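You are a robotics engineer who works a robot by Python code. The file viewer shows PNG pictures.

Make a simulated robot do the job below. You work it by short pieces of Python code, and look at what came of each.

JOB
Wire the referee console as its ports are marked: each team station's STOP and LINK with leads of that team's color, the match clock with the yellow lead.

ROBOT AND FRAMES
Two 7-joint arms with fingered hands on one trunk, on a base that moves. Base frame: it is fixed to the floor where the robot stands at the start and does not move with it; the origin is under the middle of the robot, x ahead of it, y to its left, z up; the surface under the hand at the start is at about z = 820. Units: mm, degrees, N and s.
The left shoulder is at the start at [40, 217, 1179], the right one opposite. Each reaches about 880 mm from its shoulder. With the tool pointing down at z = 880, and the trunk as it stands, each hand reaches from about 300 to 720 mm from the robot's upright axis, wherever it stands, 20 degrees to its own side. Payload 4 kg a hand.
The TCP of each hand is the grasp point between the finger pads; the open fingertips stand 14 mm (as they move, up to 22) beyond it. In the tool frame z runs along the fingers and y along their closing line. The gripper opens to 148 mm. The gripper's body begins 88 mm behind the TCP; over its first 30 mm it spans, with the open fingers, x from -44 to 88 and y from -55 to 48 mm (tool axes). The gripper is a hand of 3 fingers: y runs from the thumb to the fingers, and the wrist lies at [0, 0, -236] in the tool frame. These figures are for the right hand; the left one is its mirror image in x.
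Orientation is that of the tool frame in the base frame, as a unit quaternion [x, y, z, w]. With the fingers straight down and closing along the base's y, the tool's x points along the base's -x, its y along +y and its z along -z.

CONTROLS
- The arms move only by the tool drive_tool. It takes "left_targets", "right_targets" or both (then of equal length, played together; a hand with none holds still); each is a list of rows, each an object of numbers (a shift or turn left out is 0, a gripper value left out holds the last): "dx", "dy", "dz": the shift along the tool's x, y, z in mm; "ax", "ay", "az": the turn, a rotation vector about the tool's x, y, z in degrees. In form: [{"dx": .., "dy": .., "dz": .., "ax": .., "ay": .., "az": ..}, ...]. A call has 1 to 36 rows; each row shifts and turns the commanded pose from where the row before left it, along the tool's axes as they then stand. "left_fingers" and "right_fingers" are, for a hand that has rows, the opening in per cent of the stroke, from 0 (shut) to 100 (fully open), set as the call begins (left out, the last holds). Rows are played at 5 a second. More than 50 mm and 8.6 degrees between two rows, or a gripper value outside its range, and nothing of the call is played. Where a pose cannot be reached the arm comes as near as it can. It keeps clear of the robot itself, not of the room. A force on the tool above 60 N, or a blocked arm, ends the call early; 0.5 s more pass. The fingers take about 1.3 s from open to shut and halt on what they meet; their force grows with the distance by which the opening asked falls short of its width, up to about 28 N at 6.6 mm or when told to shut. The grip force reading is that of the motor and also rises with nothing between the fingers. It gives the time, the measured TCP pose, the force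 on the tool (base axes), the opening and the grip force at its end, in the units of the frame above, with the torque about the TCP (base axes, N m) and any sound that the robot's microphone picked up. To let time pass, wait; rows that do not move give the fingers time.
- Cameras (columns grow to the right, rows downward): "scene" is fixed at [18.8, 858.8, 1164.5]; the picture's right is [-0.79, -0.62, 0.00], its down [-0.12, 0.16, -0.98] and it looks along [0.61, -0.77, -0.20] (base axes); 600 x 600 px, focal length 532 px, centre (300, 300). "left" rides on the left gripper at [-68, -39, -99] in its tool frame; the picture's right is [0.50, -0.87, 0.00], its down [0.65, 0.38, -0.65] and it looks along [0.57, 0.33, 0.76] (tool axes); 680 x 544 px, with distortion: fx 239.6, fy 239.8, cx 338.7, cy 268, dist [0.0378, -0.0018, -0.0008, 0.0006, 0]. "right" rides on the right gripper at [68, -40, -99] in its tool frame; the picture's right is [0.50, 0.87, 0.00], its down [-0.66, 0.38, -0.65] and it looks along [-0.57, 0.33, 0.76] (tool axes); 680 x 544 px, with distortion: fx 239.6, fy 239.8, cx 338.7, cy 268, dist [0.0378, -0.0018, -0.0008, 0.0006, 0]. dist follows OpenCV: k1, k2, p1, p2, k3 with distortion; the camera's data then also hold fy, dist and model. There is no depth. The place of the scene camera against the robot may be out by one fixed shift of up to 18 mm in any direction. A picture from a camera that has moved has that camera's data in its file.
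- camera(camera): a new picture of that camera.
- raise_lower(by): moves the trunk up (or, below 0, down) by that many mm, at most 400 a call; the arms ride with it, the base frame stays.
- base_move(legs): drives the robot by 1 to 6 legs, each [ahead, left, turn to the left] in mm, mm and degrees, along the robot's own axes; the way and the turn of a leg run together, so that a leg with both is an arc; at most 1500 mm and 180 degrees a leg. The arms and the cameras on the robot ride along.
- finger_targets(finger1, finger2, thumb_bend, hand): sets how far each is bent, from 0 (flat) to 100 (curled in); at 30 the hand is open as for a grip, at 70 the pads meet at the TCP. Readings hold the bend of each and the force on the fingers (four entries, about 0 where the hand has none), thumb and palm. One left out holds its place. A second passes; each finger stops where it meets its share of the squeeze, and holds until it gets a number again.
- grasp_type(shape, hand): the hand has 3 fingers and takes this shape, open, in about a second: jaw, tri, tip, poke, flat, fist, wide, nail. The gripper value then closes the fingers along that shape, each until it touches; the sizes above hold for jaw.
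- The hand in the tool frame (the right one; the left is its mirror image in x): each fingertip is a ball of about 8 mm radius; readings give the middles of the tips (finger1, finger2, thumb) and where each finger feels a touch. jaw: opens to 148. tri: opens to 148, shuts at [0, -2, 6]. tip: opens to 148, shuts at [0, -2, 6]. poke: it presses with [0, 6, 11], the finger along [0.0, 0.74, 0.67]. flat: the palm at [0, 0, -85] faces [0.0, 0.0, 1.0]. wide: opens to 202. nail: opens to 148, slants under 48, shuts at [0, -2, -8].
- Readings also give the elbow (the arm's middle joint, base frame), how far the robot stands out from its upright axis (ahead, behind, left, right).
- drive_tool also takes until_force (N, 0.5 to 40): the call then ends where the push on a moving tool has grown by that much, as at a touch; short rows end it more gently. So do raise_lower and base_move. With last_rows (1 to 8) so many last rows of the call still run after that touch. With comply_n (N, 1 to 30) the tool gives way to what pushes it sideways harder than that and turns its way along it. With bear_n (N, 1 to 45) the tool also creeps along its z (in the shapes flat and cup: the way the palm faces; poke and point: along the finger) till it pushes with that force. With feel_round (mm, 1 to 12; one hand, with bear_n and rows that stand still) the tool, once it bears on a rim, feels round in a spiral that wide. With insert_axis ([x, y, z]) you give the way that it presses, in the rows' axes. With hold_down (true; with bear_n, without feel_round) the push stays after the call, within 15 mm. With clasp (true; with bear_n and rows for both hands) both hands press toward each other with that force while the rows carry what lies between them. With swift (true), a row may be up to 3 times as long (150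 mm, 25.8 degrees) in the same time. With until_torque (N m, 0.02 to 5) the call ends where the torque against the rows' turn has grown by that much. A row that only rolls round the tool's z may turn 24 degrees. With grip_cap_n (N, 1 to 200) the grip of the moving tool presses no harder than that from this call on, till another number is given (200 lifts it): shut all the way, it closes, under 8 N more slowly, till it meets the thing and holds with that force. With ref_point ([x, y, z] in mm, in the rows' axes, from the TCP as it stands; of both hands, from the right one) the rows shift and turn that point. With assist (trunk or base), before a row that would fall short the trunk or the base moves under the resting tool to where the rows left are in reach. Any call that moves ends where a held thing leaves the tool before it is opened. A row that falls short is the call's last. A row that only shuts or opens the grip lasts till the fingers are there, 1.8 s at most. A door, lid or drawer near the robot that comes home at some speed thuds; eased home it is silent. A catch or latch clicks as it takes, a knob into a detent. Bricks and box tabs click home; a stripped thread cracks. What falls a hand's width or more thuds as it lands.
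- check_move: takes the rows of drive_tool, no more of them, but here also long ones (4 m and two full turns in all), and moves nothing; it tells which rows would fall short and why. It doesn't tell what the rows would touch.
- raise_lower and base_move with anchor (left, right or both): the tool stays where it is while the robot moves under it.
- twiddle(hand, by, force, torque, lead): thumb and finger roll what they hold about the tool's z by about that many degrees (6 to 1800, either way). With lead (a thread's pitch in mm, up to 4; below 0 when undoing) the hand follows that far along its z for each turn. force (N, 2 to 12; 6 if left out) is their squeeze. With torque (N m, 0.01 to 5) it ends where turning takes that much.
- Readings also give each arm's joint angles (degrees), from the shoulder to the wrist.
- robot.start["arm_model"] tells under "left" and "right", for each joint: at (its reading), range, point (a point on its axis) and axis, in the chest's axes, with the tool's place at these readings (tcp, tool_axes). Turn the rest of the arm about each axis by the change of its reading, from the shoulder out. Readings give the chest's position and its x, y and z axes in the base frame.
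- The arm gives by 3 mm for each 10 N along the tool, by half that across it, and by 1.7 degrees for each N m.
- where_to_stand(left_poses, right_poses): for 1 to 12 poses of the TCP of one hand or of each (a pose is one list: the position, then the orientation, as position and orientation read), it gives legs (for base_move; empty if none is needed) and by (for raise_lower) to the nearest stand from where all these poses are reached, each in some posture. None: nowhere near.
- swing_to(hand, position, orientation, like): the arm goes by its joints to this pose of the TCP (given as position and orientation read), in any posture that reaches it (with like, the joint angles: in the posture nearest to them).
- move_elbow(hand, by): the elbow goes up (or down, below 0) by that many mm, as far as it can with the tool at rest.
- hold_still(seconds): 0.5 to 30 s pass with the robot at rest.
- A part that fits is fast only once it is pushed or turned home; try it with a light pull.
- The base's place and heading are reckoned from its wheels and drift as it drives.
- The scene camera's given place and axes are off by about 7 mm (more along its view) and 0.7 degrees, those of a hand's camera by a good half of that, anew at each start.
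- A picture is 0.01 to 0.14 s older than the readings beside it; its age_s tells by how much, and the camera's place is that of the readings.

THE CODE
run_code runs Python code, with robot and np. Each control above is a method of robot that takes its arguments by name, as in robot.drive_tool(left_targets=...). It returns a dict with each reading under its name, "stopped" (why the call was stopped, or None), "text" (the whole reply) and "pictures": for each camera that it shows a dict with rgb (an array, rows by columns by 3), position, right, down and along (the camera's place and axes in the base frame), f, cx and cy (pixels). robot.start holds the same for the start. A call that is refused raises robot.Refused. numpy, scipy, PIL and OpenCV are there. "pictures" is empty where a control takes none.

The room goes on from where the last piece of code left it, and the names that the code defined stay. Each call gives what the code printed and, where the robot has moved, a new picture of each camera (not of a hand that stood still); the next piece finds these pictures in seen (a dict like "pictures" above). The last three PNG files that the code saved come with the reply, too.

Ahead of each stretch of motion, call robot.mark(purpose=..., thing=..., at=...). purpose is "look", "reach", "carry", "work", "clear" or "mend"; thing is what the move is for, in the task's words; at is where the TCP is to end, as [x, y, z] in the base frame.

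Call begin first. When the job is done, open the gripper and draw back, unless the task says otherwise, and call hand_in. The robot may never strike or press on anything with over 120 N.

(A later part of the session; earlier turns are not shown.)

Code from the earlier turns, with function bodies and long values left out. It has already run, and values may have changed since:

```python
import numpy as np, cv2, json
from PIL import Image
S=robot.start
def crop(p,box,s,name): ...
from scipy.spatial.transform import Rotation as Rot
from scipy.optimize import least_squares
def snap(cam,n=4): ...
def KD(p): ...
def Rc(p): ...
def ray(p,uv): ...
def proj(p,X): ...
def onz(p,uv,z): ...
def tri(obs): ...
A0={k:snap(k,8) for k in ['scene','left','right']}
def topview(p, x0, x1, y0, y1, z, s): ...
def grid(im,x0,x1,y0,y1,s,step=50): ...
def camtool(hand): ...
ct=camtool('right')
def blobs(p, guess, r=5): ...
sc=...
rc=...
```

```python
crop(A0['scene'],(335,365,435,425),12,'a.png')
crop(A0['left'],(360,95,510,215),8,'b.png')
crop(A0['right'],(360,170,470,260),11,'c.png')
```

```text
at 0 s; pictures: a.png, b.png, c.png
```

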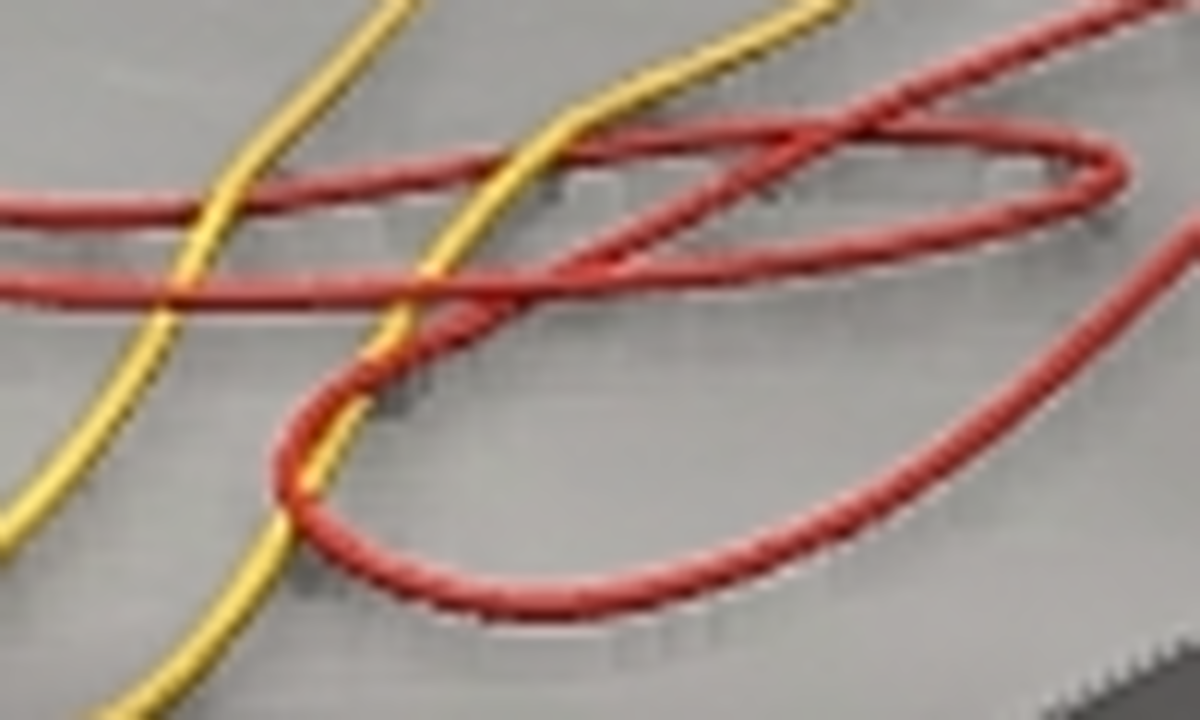

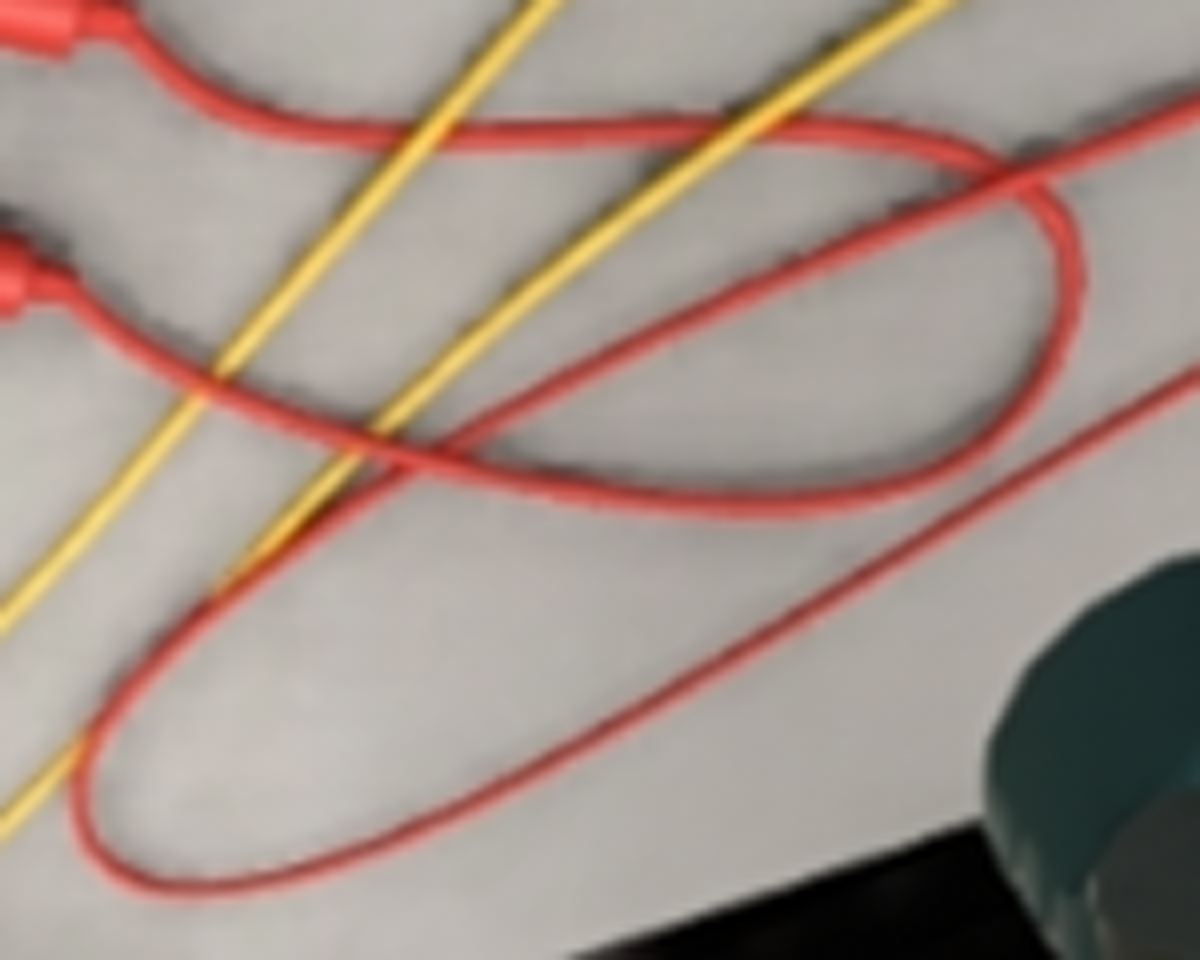

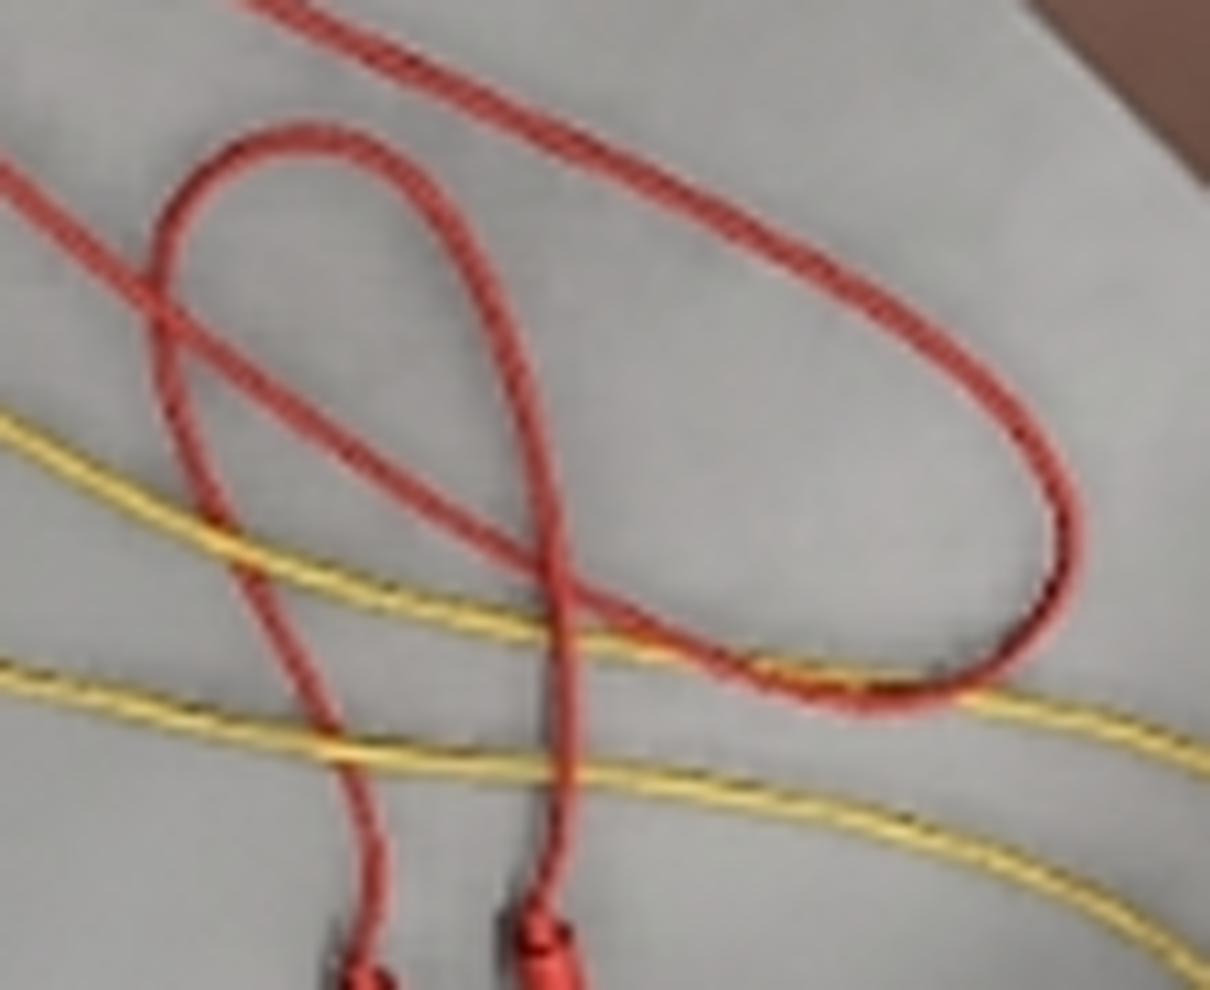

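```python
AM=S['arm_model']
def rv(v): return Rot.from_rotvec(np.asarray(v,float)).as_matrix()
def Rz(a): return rv([0,0,np.radians(a)])
def Ry(a): return rv([0,np.radians(a),0])
def Rx(a): return rv([np.radians(a),0,0])
def fk(hand,q,pts=False):
    m=AM[hand]; R=np.eye(3); t=np.zeros(3); P=[]
    for i in range(7):
        a=np.array(m['axis'][i]); a=a/np.linalg.norm(a); p=np.array(m['point'][i])
        P.append(R@p+t)
        Ri=rv(a*np.radians(q[i]-m['at'][i]))
        t=t+R@(p-Ri@p); R=R@Ri
    T=R@np.array(m['tool_axes']).T; p=R@np.array(m['tcp'])+t
    return (p,T,P) if pts else (p,T)
def ik(hand,p,R,q0,chest,Rch=np.eye(3),w=0.02):
    m=AM[hand]; lo,hi=np.array(m['range']).T
    pc=Rch.T@(np.array(p)-chest); Rr=Rch.T@R
    def f(q):
        a,T=fk(hand,q)
        return np.r_[a-pc,300*Rot.from_matrix(T@Rr.T).as_rotvec(),w*(q-q0)]
    r=least_squares(f,np.clip(q0,lo+1,hi-1),bounds=(lo,hi))
    return r.x,np.linalg.norm(r.fun[:6])
def grasp_R(hand,yaw,tilt=25,roll=0):
    # plug points along world yaw; camera on the plug's front side; hand leans back by tilt
    R0=np.array([[1,0,0],[0,-1,0],[0,0,-1.]]).T if hand=='right' else np.array([[-1,0,0],[0,1,0],[0,0,-1.]]).T
    return Rz(yaw)@Rx(roll)@Ry(-tilt)@R0
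print(grasp_R('right',0))
SOCK={k:tri([(A0['scene'],sc[k]),(A0['right'],rc[k])])[0] for k in rc}
YAW=-7.65; N=Rz(YAW)@[1,0,0]; L=Rz(YAW)@[0,1,0]
o,d=ray(A0['scene'],sc['CK']); SOCK['CK']=o+d*((SOCK['BL']-o)@N)/(d@N); print(SOCK['CK'])
for ch in ([5,-1,1178],[85,-1,1178],[85,-1,1100],[105,-1,1130]):
  print('chest',ch)
  for hand,ks in (('right',['cC','cBL','cBS','BS','BL','CK']),('left',['RL','RS','cRS','cRL','cC','cBL'])):
    for k in ks:
        q0=np.array(AM[hand]['at']); 
        if hand=='right': q0[6]=-55
        q,e=ik(hand,SOCK[k]-18*N,grasp_R(hand,YAW),q0,np.array(ch,float))
        print(hand,k,q.round(),round(e,1))
```

```text
[[ 0.91  0.    0.42]
 [ 0.   -1.    0.  ]
 [ 0.42  0.   -0.91]]
[ 692.01 -380.99  873.93]
chest [5, -1, 1178]
right cC [  80.  -23.  -90.   16. -136.   71.  -57.] 54.8
right cBL [  80.  -21.  -93.   11. -130.   72.  -64.] 22.6
right cBS [  81.  -10.  -92.   27. -135.   77.  -61.] 0.1
right BS [  80.   18.  -89.   63. -143.   82.  -56.] 0.0
right BL [  79.   27.  -87.   69. -142.   81.  -59.] 0.0
right CK [  77.   45.  -84.   70. -133.   75.  -74.] 0.0
left RL [  79.   27.  -80.   11. -103.   63. -134.] 54.5
left RS [  80.   22.  -83.   11. -104.   65. -129.] 27.6
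left cRS [  81.   20.  -90.   36. -114.   67.  -99.] 0.0
left cRL [  81.   18.  -91.   43. -120.   68.  -88.] 0.0
left cC [  82.   13.  -93.   46. -124.   69.  -79.] 0.0
left cBL [  82.    7.  -94.   45. -126.   71.  -74.] 0.0
chest [85, -1, 1178]
right cC [  79.  -23.  -90.   26. -143.   83.  -52.] 3.3
right cBL [  81.   -7.  -94.   53. -146.   88.  -43.] 0.0
right cBS [  80.    5.  -92.   69. -149.   92.  -41.] 0.0
right BS [  78.   27.  -89.   89. -152.   92.  -44.] 0.0
right BL [  77.   37.  -88.   94. -150.   89.  -48.] 0.0
right CK [  76.   57.  -86.   94. -139.   78.  -62.] 0.0
left RL [  79.   37.  -85.   28. -103.   68. -129.] 0.0
left RS [  79.   42.  -89.   53. -112.   66. -104.] 0.0
left cRS [  80.   37.  -92.   74. -128.   70.  -75.] 0.0
left cRL [  80.   32.  -92.   77. -134.   74.  -67.] 0.0
left cC [  81.   26.  -92.   79. -138.   77.  -61.] 0.0
left cBL [  81.   19.  -93.   78. -141.   81.  -55.] 0.0
chest [85, -1, 1100]
right cC [  89.  -22.  -94.   29. -135.   89.  -54.] 0.1
right cBL [  89.   -6.  -92.   57. -142.   95.  -46.] 0.0
right cBS [  88.    6.  -91.   72. -145.   98.  -44.] 0.0
right BS [  87.   28.  -88.   92. -147.   99.  -48.] 0.0
right BL [  86.   38.  -87.   96. -145.   97.  -52.] 0.0
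right CK [  85.   58.  -85.   96. -136.   87.  -68.] 0.0
left RL [  87.   41.  -88.   35. -107.   76. -126.] 0.0
left RS [  88.   44.  -90.   56. -113.   74. -105.] 0.0
left cRS [  89.   38.  -92.   77. -126.   78.  -78.] 0.0
left cRL [  89.   33.  -92.   80. -130.   81.  -71.] 0.0
left cC [  89.   27.  -92.   81. -134.   84.  -64.] 0.0
left cBL [  89.   20.  -92.   80. -137.   87.  -59.] 0.0
chest [105, -1, 1130]
right cC [  86.  -18.  -94.   42. -140.   91.  -46.] 0.0
right cBL [  86.   -4.  -93.   63. -146.   96.  -41.] 0.0
right cBS [  85.    7.  -92.   77. -149.   99.  -40.] 0.0
right BS [  83.   30.  -89.   96. -150.   99.  -44.] 0.0
right BL [  82.   40.  -88.  101. -149.   96.  -48.] 0.0
right CK [  81.   60.  -86.  101. -138.   84.  -63.] 0.0
left RL [  84.   46.  -88.   47. -107.   71. -118.] 0.0
left RS [  85.   48.  -91.   64. -115.   71. -100.] 0.0
left cRS [  85.   41.  -92.   82. -129.   76.  -73.] 0.0
left cRL [  85.   35.  -92.   86. -134.   80.  -66.] 0.0
left cC [  85.   29.  -92.   87. -138.   84.  -59.] 0.0
left cBL [  85.   21.  -92.   86. -141.   87.  -54.] 0.0
at 0 s; pictures: none, as the robot has not moved
```

```python
for k,n in zip(['scene','left','right'],'abc'):
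    Image.fromarray(grid(topview(A0[k],-250,450,-450,450,815,1.3),-250,450,-450,450,1.3)).save(n+'.png')
for k in SOCK:
    hand='right' if k in('cBL','cBS','BS','BL','CK') else 'left'
    print(k,hand,robot.where_to_stand(**{hand+'_poses':[list(SOCK[k]-18*N)+list(Rot.from_matrix(grasp_R(hand,YAW)).as_quat())]})['text'])
```

```text
RL left legs: [[150.0, 225.0, 0.0]]
by: -200.0
RS left legs: [[150.0, 75.0, 0.0]]
by: -200.0
cRS left legs: [[75.0, 0.0, 0.0], [0.0, 0.0, -15.0]]
by: 0.0
cRL left legs: [[75.0, 0.0, 0.0], [0.0, 0.0, -15.0]]
by: 0.0
cC left legs: [[75.0, 0.0, 0.0], [0.0, 0.0, -15.0]]
by: 0.0
cBL right legs: [[150.0, 75.0, 0.0]]
by: -200.0
cBS right legs: [[75.0, 150.0, 0.0]]
by: -100.0
BS right legs: [[75.0, 0.0, 0.0]]
by: 0.0
BL right legs: [[75.0, 0.0, 0.0]]
by: 0.0
CK right legs: [[75.0, 0.0, 0.0]]
by: 0.0
at 0 s; pictures: scene, a.png, b.png, c.png
```

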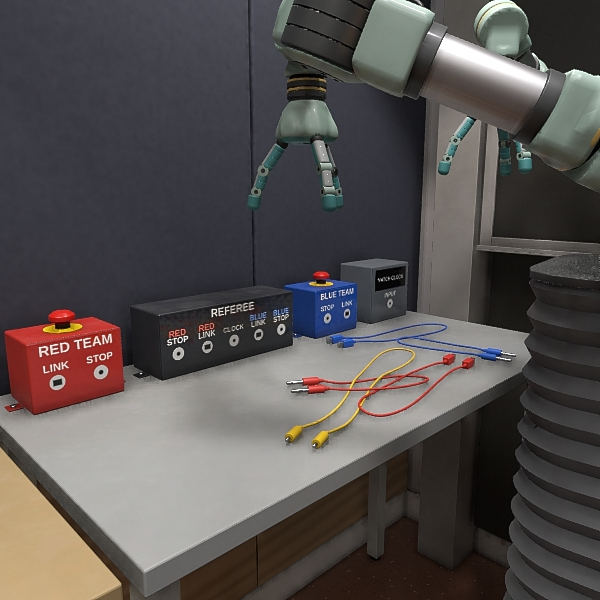

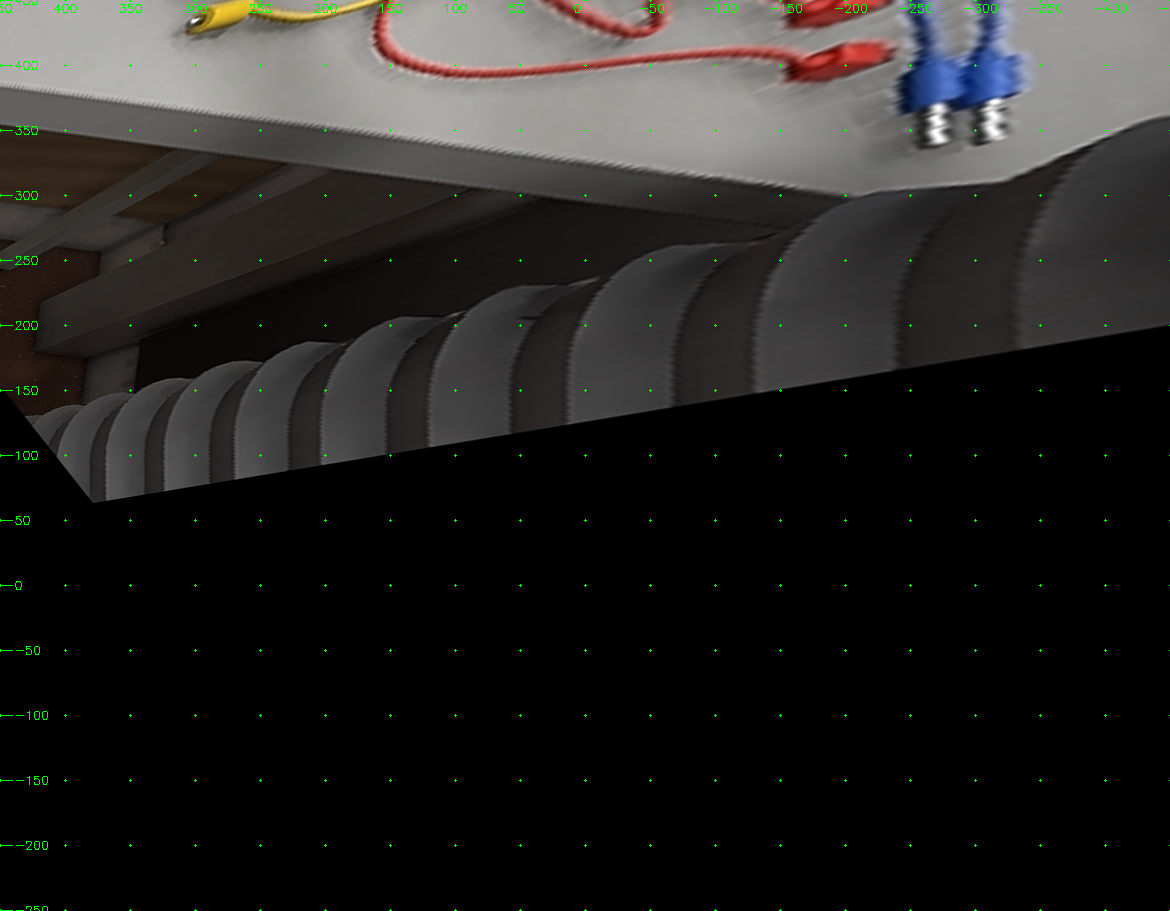

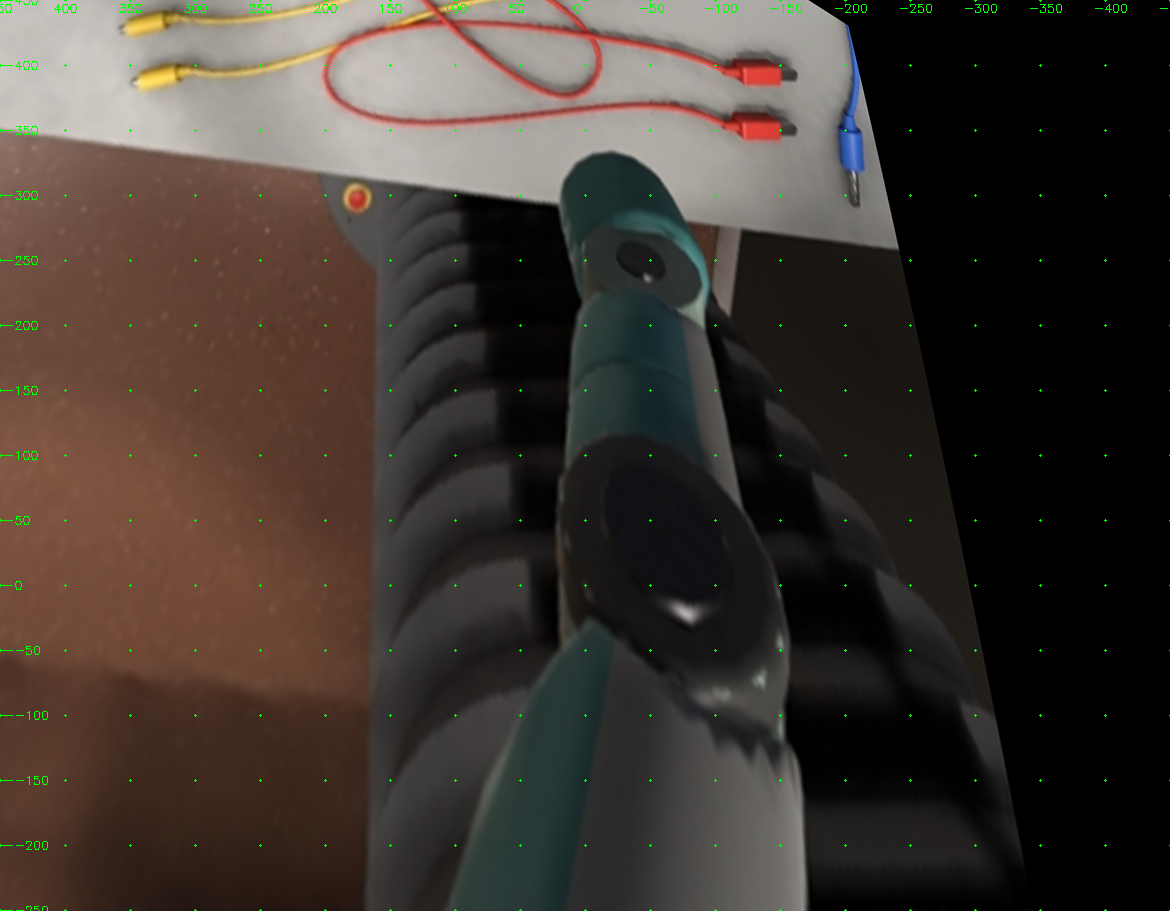

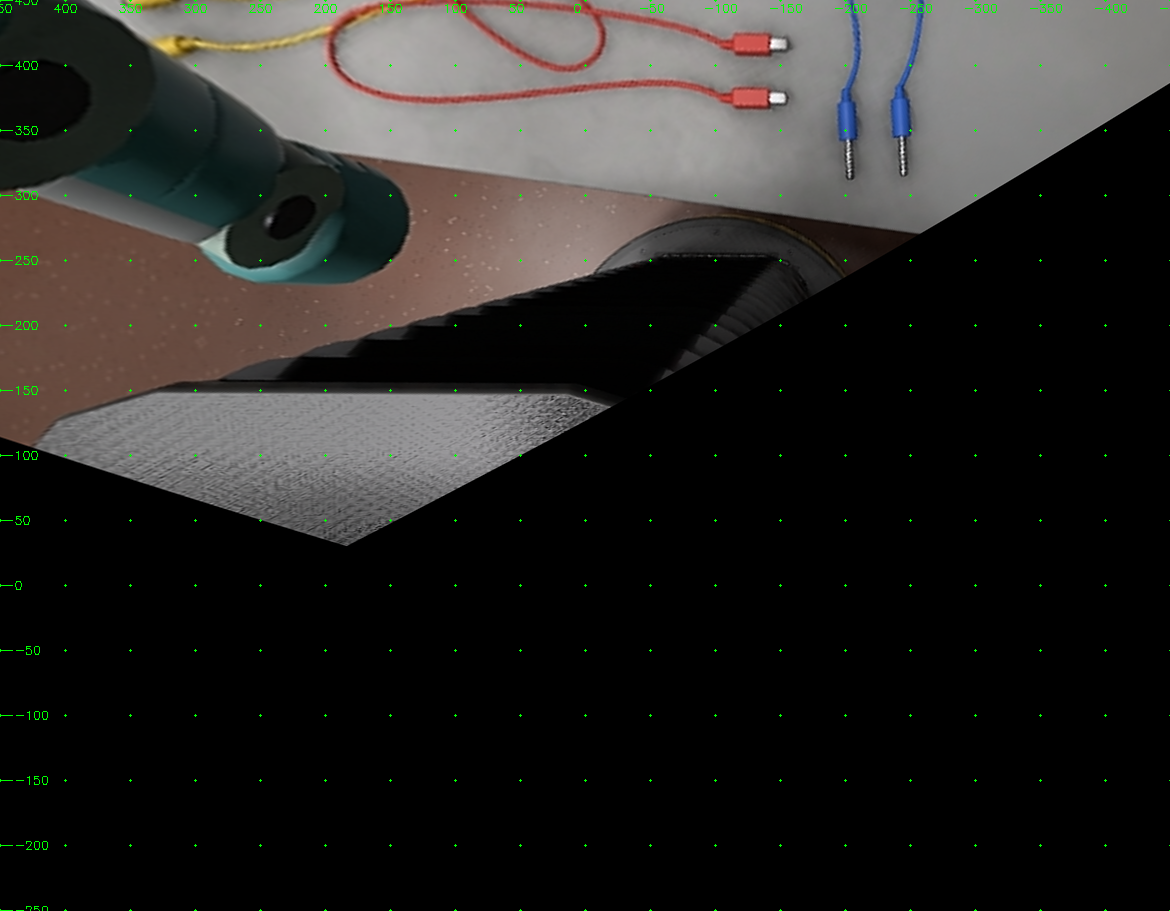

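```python
LOG=[]   # (tag, hand, picture, tool position, tool rotation)
ST={'r':S}
def pose(hand,r=None):
    r=r or ST['r']
    return np.array(r[hand+'_position'],float),Rot.from_quat(r[hand+'_orientation']).as_matrix()
def keep(r):
    ST['r']=r; return r
def brief(r,hand):
    print('t',r['time'],'stopped',r['stopped'])
    for k in r:
        if k.startswith(hand+'_') or k in('sound','sounds'): print('  ',k,r[k])
    known=set(S.keys())
    for k in r:
        if k not in known and not k.startswith(hand): print('  +',k,r[k])
for h in ('left','right'): LOG.append(('start',h,A0[h],*pose(h,S)))
robot.mark(purpose='reach',thing='blue LINK lead, first plug',at=[640,-100,900])
r=keep(robot.base_move(legs=[[55,127,-7.95]]))
print(r['text'])
A1={k:snap(k,6) for k in ['scene','left','right']}
for h in ('left','right'): LOG.append(('base1',h,A1[h],*pose(h)))
```

```text
time: 1.8
left_position: [612.7, 240.3, 1140.8]
left_orientation: [0.07, 0.998, -0.001, -0.001]
left_ft_force: [-1.0, 0.3, 0.0]
left_torque: [-0.05, 0.0, 0.03]
left_width: 148.1
left_grasp_force: 0.1
left_shape: jaw
left_bend: [30.0, 30.0, 30.0]
left_finger forces: [0.1, 0.0, 0.0, 0.1, 0.1, 0.1]
left_fingertips: [[-70.7, 41.2, 5.9], [71.2, 40.7, 5.2], [0.7, -82.2, 6.2]]
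left_joint angles: [116.8, 32.7, -97.0, 84.1, -111.6, 124.0, -81.2]
left_elbow: [445.1, 459.9, 1323.8]
right_position: [397.3, -65.6, 1201.5]
right_orientation: [0.073, 0.997, 0.0, -0.002]
right_ft_force: [0.3, -0.2, 0.4]
right_torque: [-0.03, -0.01, 0.03]
right_width: 147.6
right_grasp_force: 0.0
right_shape: jaw
right_bend: [30.0, 30.0, 30.0]
right_finger forces: [0.1, 0.0, 0.0, 0.0, 0.0, 0.0]
right_fingertips: [[70.1, 41.8, 5.9], [-71.0, 40.6, 5.5], [0.1, -82.0, 5.9]]
right_joint angles: [117.8, 34.4, -73.5, 112.9, -107.6, 138.7, 125.1]
right_elbow: [321.8, -314.6, 1333.5]
trunk travel left (down, up): [-350.0, 156.0]
robot x, y, heading: [64.9, 123.2, -8.1]
stands out: [621.0, 276.0, 463.0, 467.0]
chest position: [69.3, 123.8, 1178.8]
chest axes: [[0.9899, -0.1414, -0.0054], [0.1414, 0.99, -0.0019], [0.0056, 0.0011, 1.0]]
at 2 s; pictures: scene, right, left
```

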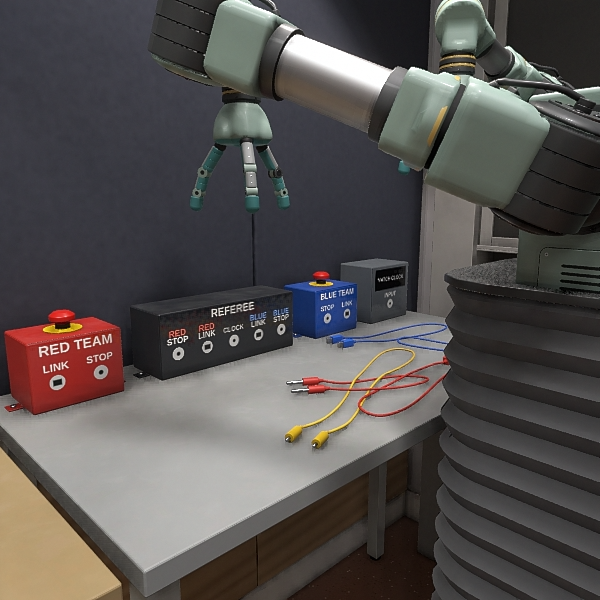

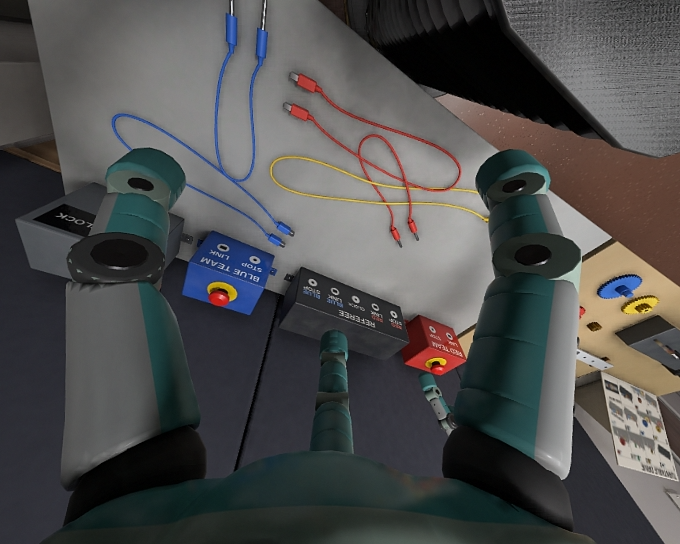

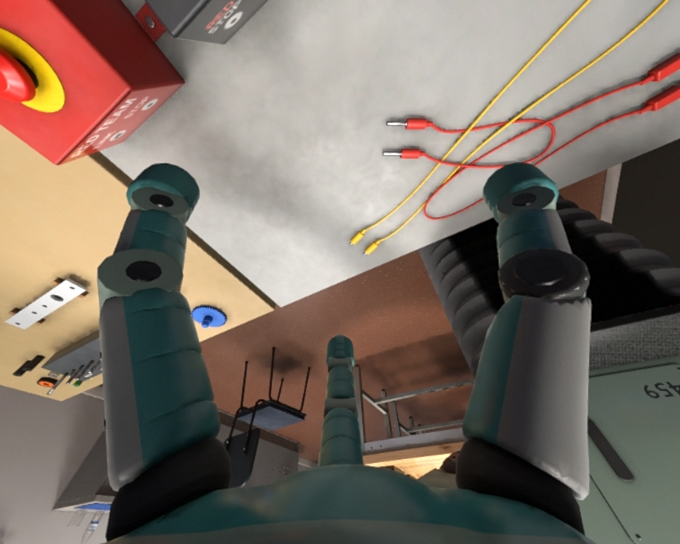

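```python
Image.fromarray(grid(topview(A1['right'],500,850,-300,150,826,3),500,850,-300,150,3,25)).save('a.png')
def chest(r=None):
    r=r or ST['r']; return np.array(r['chest position']),np.array(r['chest axes']).T
def ease(n):
    t=np.linspace(0,1,n+1); return t
def rows_from(poses,p0,R0):
    rows=[];p=p0;R=R0
    for q,Q in poses:
        d=R.T@(q-p); a=np.degrees(Rot.from_matrix(R.T@Q).as_rotvec())
        rows.append(dict(dx=float(d[0]),dy=float(d[1]),dz=float(d[2]),ax=float(a[0]),ay=float(a[1]),az=float(a[2])))
        p,R=q,Q
    return rows
def yaw_tilt(hand,R):
    # inverse of grasp_R (roll about the plug, tilt, yaw)
    M=R@grasp_R(hand,0,0).T
    a=Rot.from_matrix(M).as_euler('ZXY',degrees=True)
    return a[0],-a[2],a[1]
from scipy.interpolate import PchipInterpolator
def plan(hand,wps,vmax=40,wmax=7.8,start=None,yaw0=None,nmin=1,ends=(1,1)):
    """wps: list of (pos,yaw,tilt,roll), yaw unwrapped; smooth path through them"""
    p0,R0=start or pose(hand); y,t,ro=yaw_tilt(hand,R0)
    ref=wps[0][1] if yaw0 is None else yaw0
    y+=360*round((ref-y)/360)
    V=np.array([np.r_[p0,y,t,ro]]+[np.r_[w[0],w[1],w[2],w[3] if len(w)>3 else 0] for w in wps])
    cost=lambda D:np.maximum(np.linalg.norm(D[:,:3],axis=1)/vmax,np.linalg.norm(D[:,3:],axis=1)/wmax)
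    s=np.r_[0,np.cumsum(cost(np.diff(V,axis=0))+1e-6)]
    f=PchipInterpolator(s,V) if len(V)>2 else (lambda x:V[0]+np.outer(x/s[-1],V[1]-V[0]))
    x=np.linspace(0,s[-1],800); W=f(x); c=np.r_[0,np.cumsum(cost(np.diff(W,axis=0)))]
    n=max(nmin,int(np.ceil(c[-1]+0.45*sum(ends))))
    w=np.ones(n)
    if n>2:
        if ends[0]: w[0]=.55
        if ends[1]: w[-1]=.55
    cc=np.cumsum(w)/w.sum()*c[-1]
    W=f(np.interp(cc,c,x))
    poses=[(a[:3],grasp_R(hand,a[3],a[4],a[5])) for a in W]
    return poses,rows_from(poses,p0,R0)
def simq(hand,poses,q=None,show=4):
    q=np.array(q if q is not None else ST['r'][hand+'_joint angles']); c,Rch=chest()
    for i,(p,R) in enumerate(poses):
        q,e=ik(hand,p,R,q,c,Rch)
        if i%show==0 or i==len(poses)-1 or e>1: print(i,p.round(),q.round(),round(e,1))
    return q
print(yaw_tilt('right',pose('right')[1]))
poses,rows=plan('right',[([560,-110,1050],330,15),([632,-125,905],435,25)],yaw0=172)
print(len(rows)); simq('right',poses)
print(robot.check_move(right_targets=rows[:36])['text'])
```

```text
(np.float64(171.6246243798668), np.float64(0.22864663441101962), np.float64(0.016741383686354208))
35
0 [ 403.  -67. 1198.] [ 118.   34.  -75.  111. -108.  138.  119.] 0.0
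4 [ 439.  -78. 1174.] [ 118.   33.  -85.  105. -108.  134.   83.] 0.0
8 [ 473.  -87. 1147.] [ 119.   31.  -93.  101. -110.  129.   49.] 0.0
12 [ 505.  -96. 1117.] [ 118.   29.  -99.  100. -112.  122.   19.] 0.0
16 [ 534. -104. 1084.] [ 117.   29. -103.  102. -115.  113.   -6.] 0.0
20 [ 560. -110. 1050.] [ 113.   32. -105.  105. -118.  100.  -29.] 0.0
24 [ 584. -115. 1012.] [ 108.   37. -106.  105. -118.   86.  -55.] 0.0
28 [ 606. -120.  969.] [ 101.   41. -105.   99. -109.   72.  -91.] 0.0
32 [ 625. -124.  923.] [  92.   39. -102.   83.  -93.   69. -141.] 0.0
34 [ 632. -125.  905.] [  89.   36. -101.   74.  -88.   73. -162.] 0.0
every row is in reach
right fingertips at the last pose, as now bent (base frame): [[688.0, -72.0, 931.0], [655.0, -196.0, 871.0], [552.0, -103.0, 901.0]]
at 2 s; pictures: scene, a.png
```

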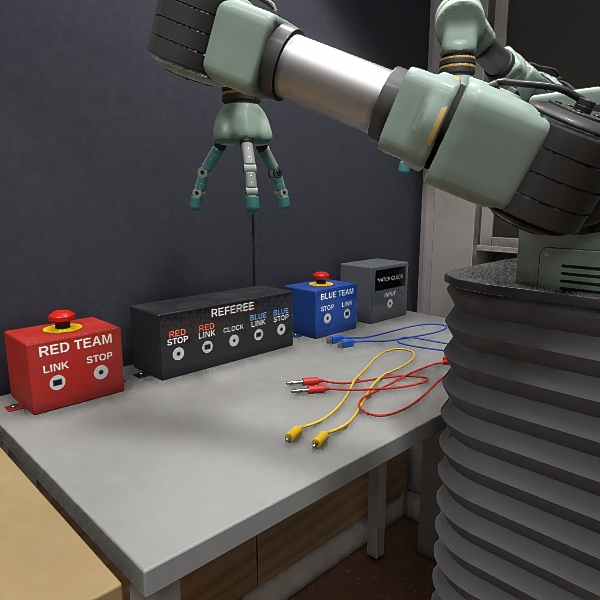

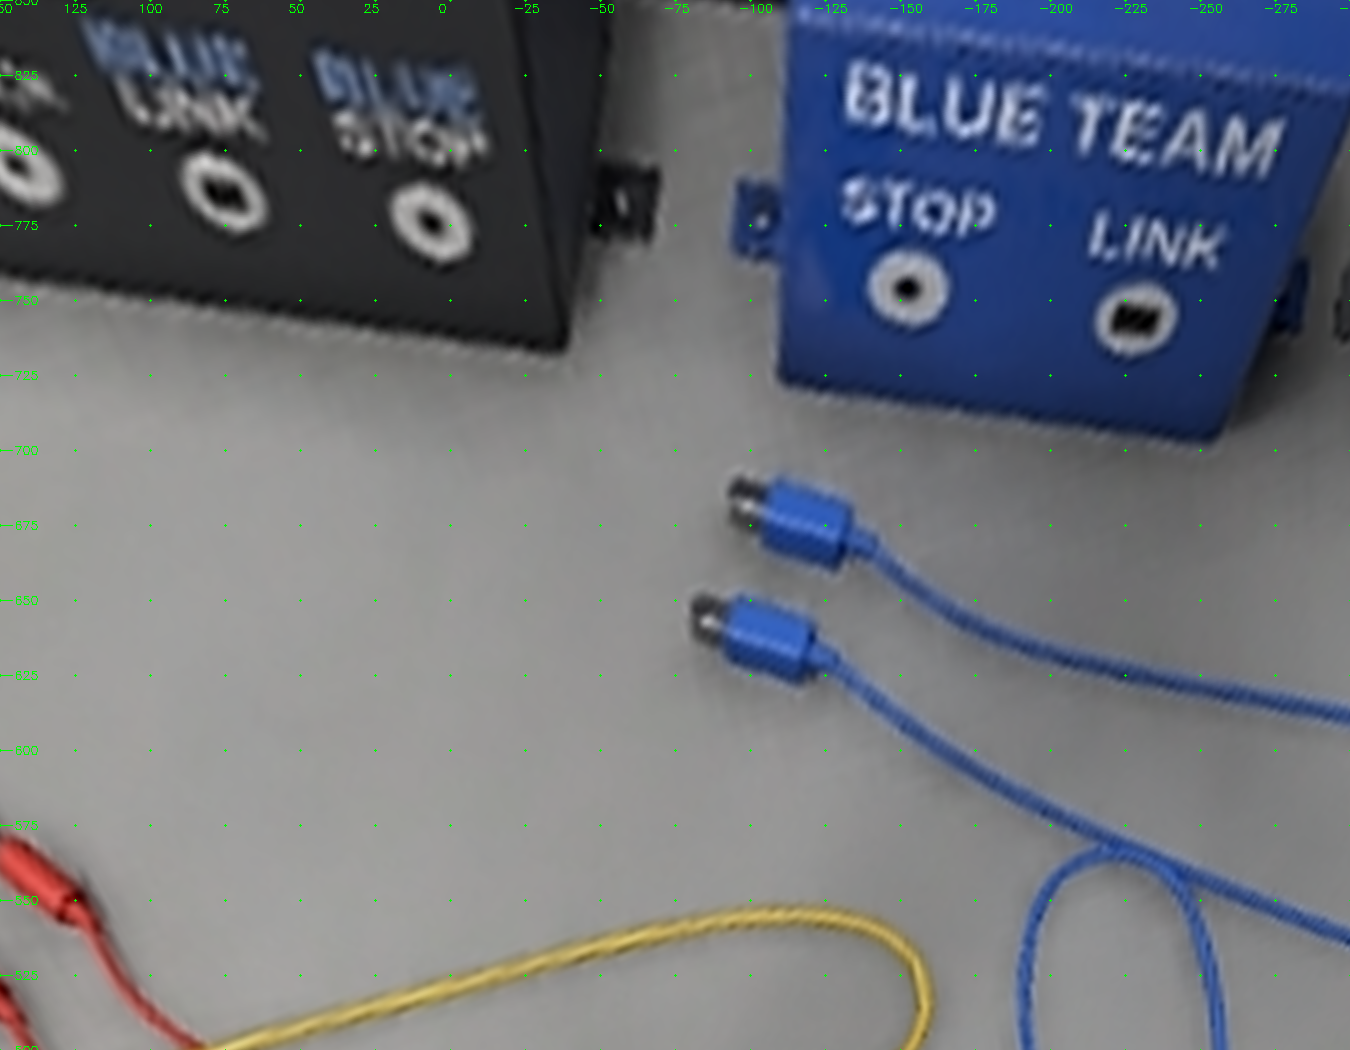

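```python
def drive(hand,rows,fingers=None,**kw):
    a={hand+'_targets':rows}
    if fingers is not None: a[hand+'_fingers']=fingers
    return keep(robot.drive_tool(**a,**kw))
def look(tag,hand,n=6,scene=True):
    p=snap(hand,n); LOG.append((tag,hand,p,*pose(hand)))
    PIC[tag]={hand:p,'pose':pose(hand),'r':ST['r']}
    if scene: PIC[tag]['scene']=snap('scene',n)
    return p
PIC={}
poses,rows=plan('right',[([560,-110,1050],330,15),([640,-120,900],432,25),([646,-112,835],432,25)],yaw0=172)
print(len(rows)); simq('right',poses,show=6)
print(robot.check_move(right_targets=rows_from(poses[1::2]+poses[-1:],*pose('right')))['text'])
robot.mark(purpose='reach',thing='blue LINK lead, first plug',at=[646,-112,832])
poses,rows=plan('right',[([530,-104,1085],310,12),([595,-120,985],392,21)],yaw0=172)
print(len(rows))
r=drive('right',rows,fingers=20); brief(r,'right')
p=look('a1','right')
```

```text
37
0 [ 402.  -67. 1199.] [ 118.   34.  -75.  111. -108.  138.  119.] 0.0
6 [ 454.  -84. 1163.] [ 119.   33.  -89.  103. -109.  132.   65.] 0.0
12 [ 502.  -97. 1119.] [ 119.   29.  -99.  100. -112.  123.   20.] 0.0
18 [ 545. -107. 1069.] [ 115.   31. -104.  103. -116.  108.  -16.] 0.0
24 [ 582. -114. 1023.] [ 110.   37. -105.  106. -117.   87.  -54.] 0.0
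30 [ 612. -118.  981.] [ 100.   41. -103.   95. -102.   72. -111.] 0.0
36 [ 646. -112.  835.] [  82.   32. -100.   68.  -89.   67. -160.] 0.0
every row is in reach
right fingertips at the last pose, as now bent (base frame): [[704.0, -62.0, 861.0], [665.0, -184.0, 801.0], [568.0, -85.0, 831.0]]
30
t 9.0 stopped None
   right_position [592.8, -121.7, 985.4]
   right_orientation [0.946, 0.269, 0.176, -0.052]
   right_ft_force [0.4, -0.4, -0.3]
   right_torque [-0.03, 0.02, -0.01]
   right_width 30.0
   right_grasp_force 0.1
   right_shape jaw
   right_bend [62.0, 62.0, 62.0]
   right_finger forces [0.0, 0.1, 0.0, 0.1, 0.0, 0.0]
   right_fingertips [[19.4, 11.7, 5.8], [-20.4, 11.3, 6.3], [-0.5, -23.1, 6.4]]
   right_joint angles [103.6, 42.8, -104.4, 103.7, -109.8, 74.1, -89.2]
   right_elbow [318.7, -361.2, 1241.3]
at 9 s; pictures: scene, right
```

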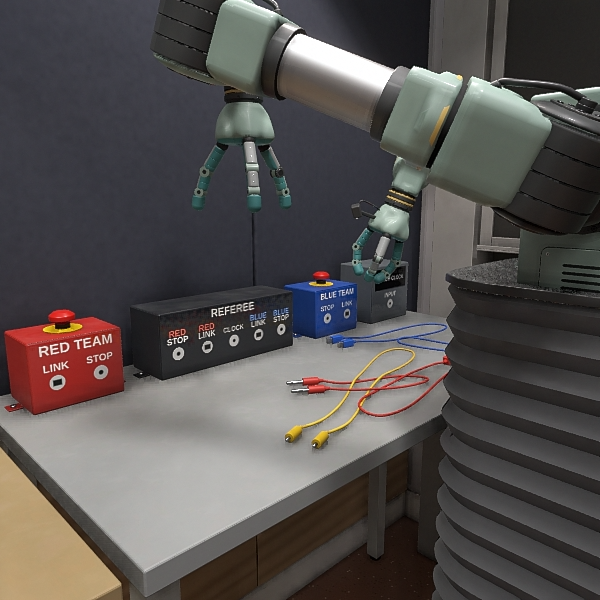

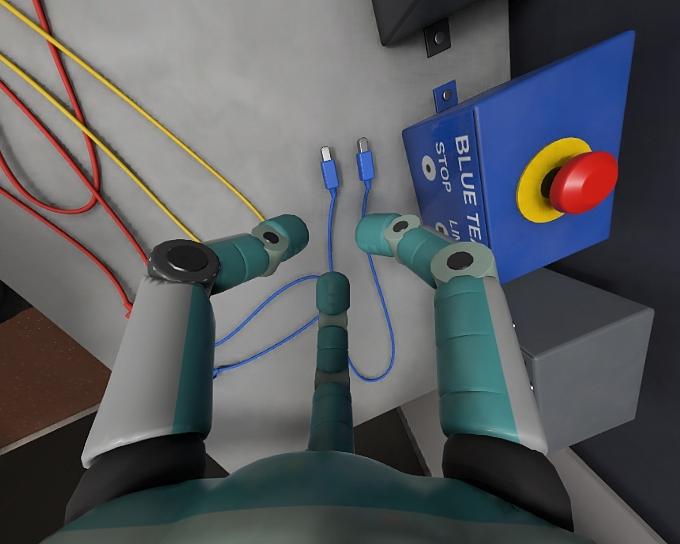

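```python
for uv in [(271,237),(183,256)]:
    o,d=ray(ct,uv); print(uv,o+d*(8-o[0])/d[0])
e=np.array([.866,.5,0]); nn=np.array([.5,-.866,0])
for uv in [(402,226),(458,261)]:
    o,d=ray(ct,uv); X=o+d*(8-o@nn)/(d@nn); print(uv,X@e,X[2])
for uv in [(513,185),(536,255)]:
    o,d=ray(ct,uv); X=o+d*(8-o@nn)/(d@nn); print('open',uv,X@e,X[2])
print(proj(ct,np.array(ST['r']['right_fingertips'])))
crop(PIC['a1']['scene'],(335,180,435,300),9,'a.png')
crop(PIC['a1']['right'],(240,120,440,330),5,'b.png')
crop(PIC['a1']['right'],(305,128,385,208),12,'c.png')
```

```text
(271, 237) [  8.   -36.68 -17.97]
(183, 256) [  8.   -57.3  -43.61]
(402, 226) 35.446855943991 -8.535472365061779
(458, 261) 47.3629611035081 -39.779515550302015
open (513, 185) 74.89793931349618 -14.359545668187906
open (536, 255) 64.1285604871878 -47.63065546405317
[[378.42 234.74]
 [339.05 281.89]
 [300.73 233.85]]
at 9 s; pictures: a.png, b.png, c.png
```

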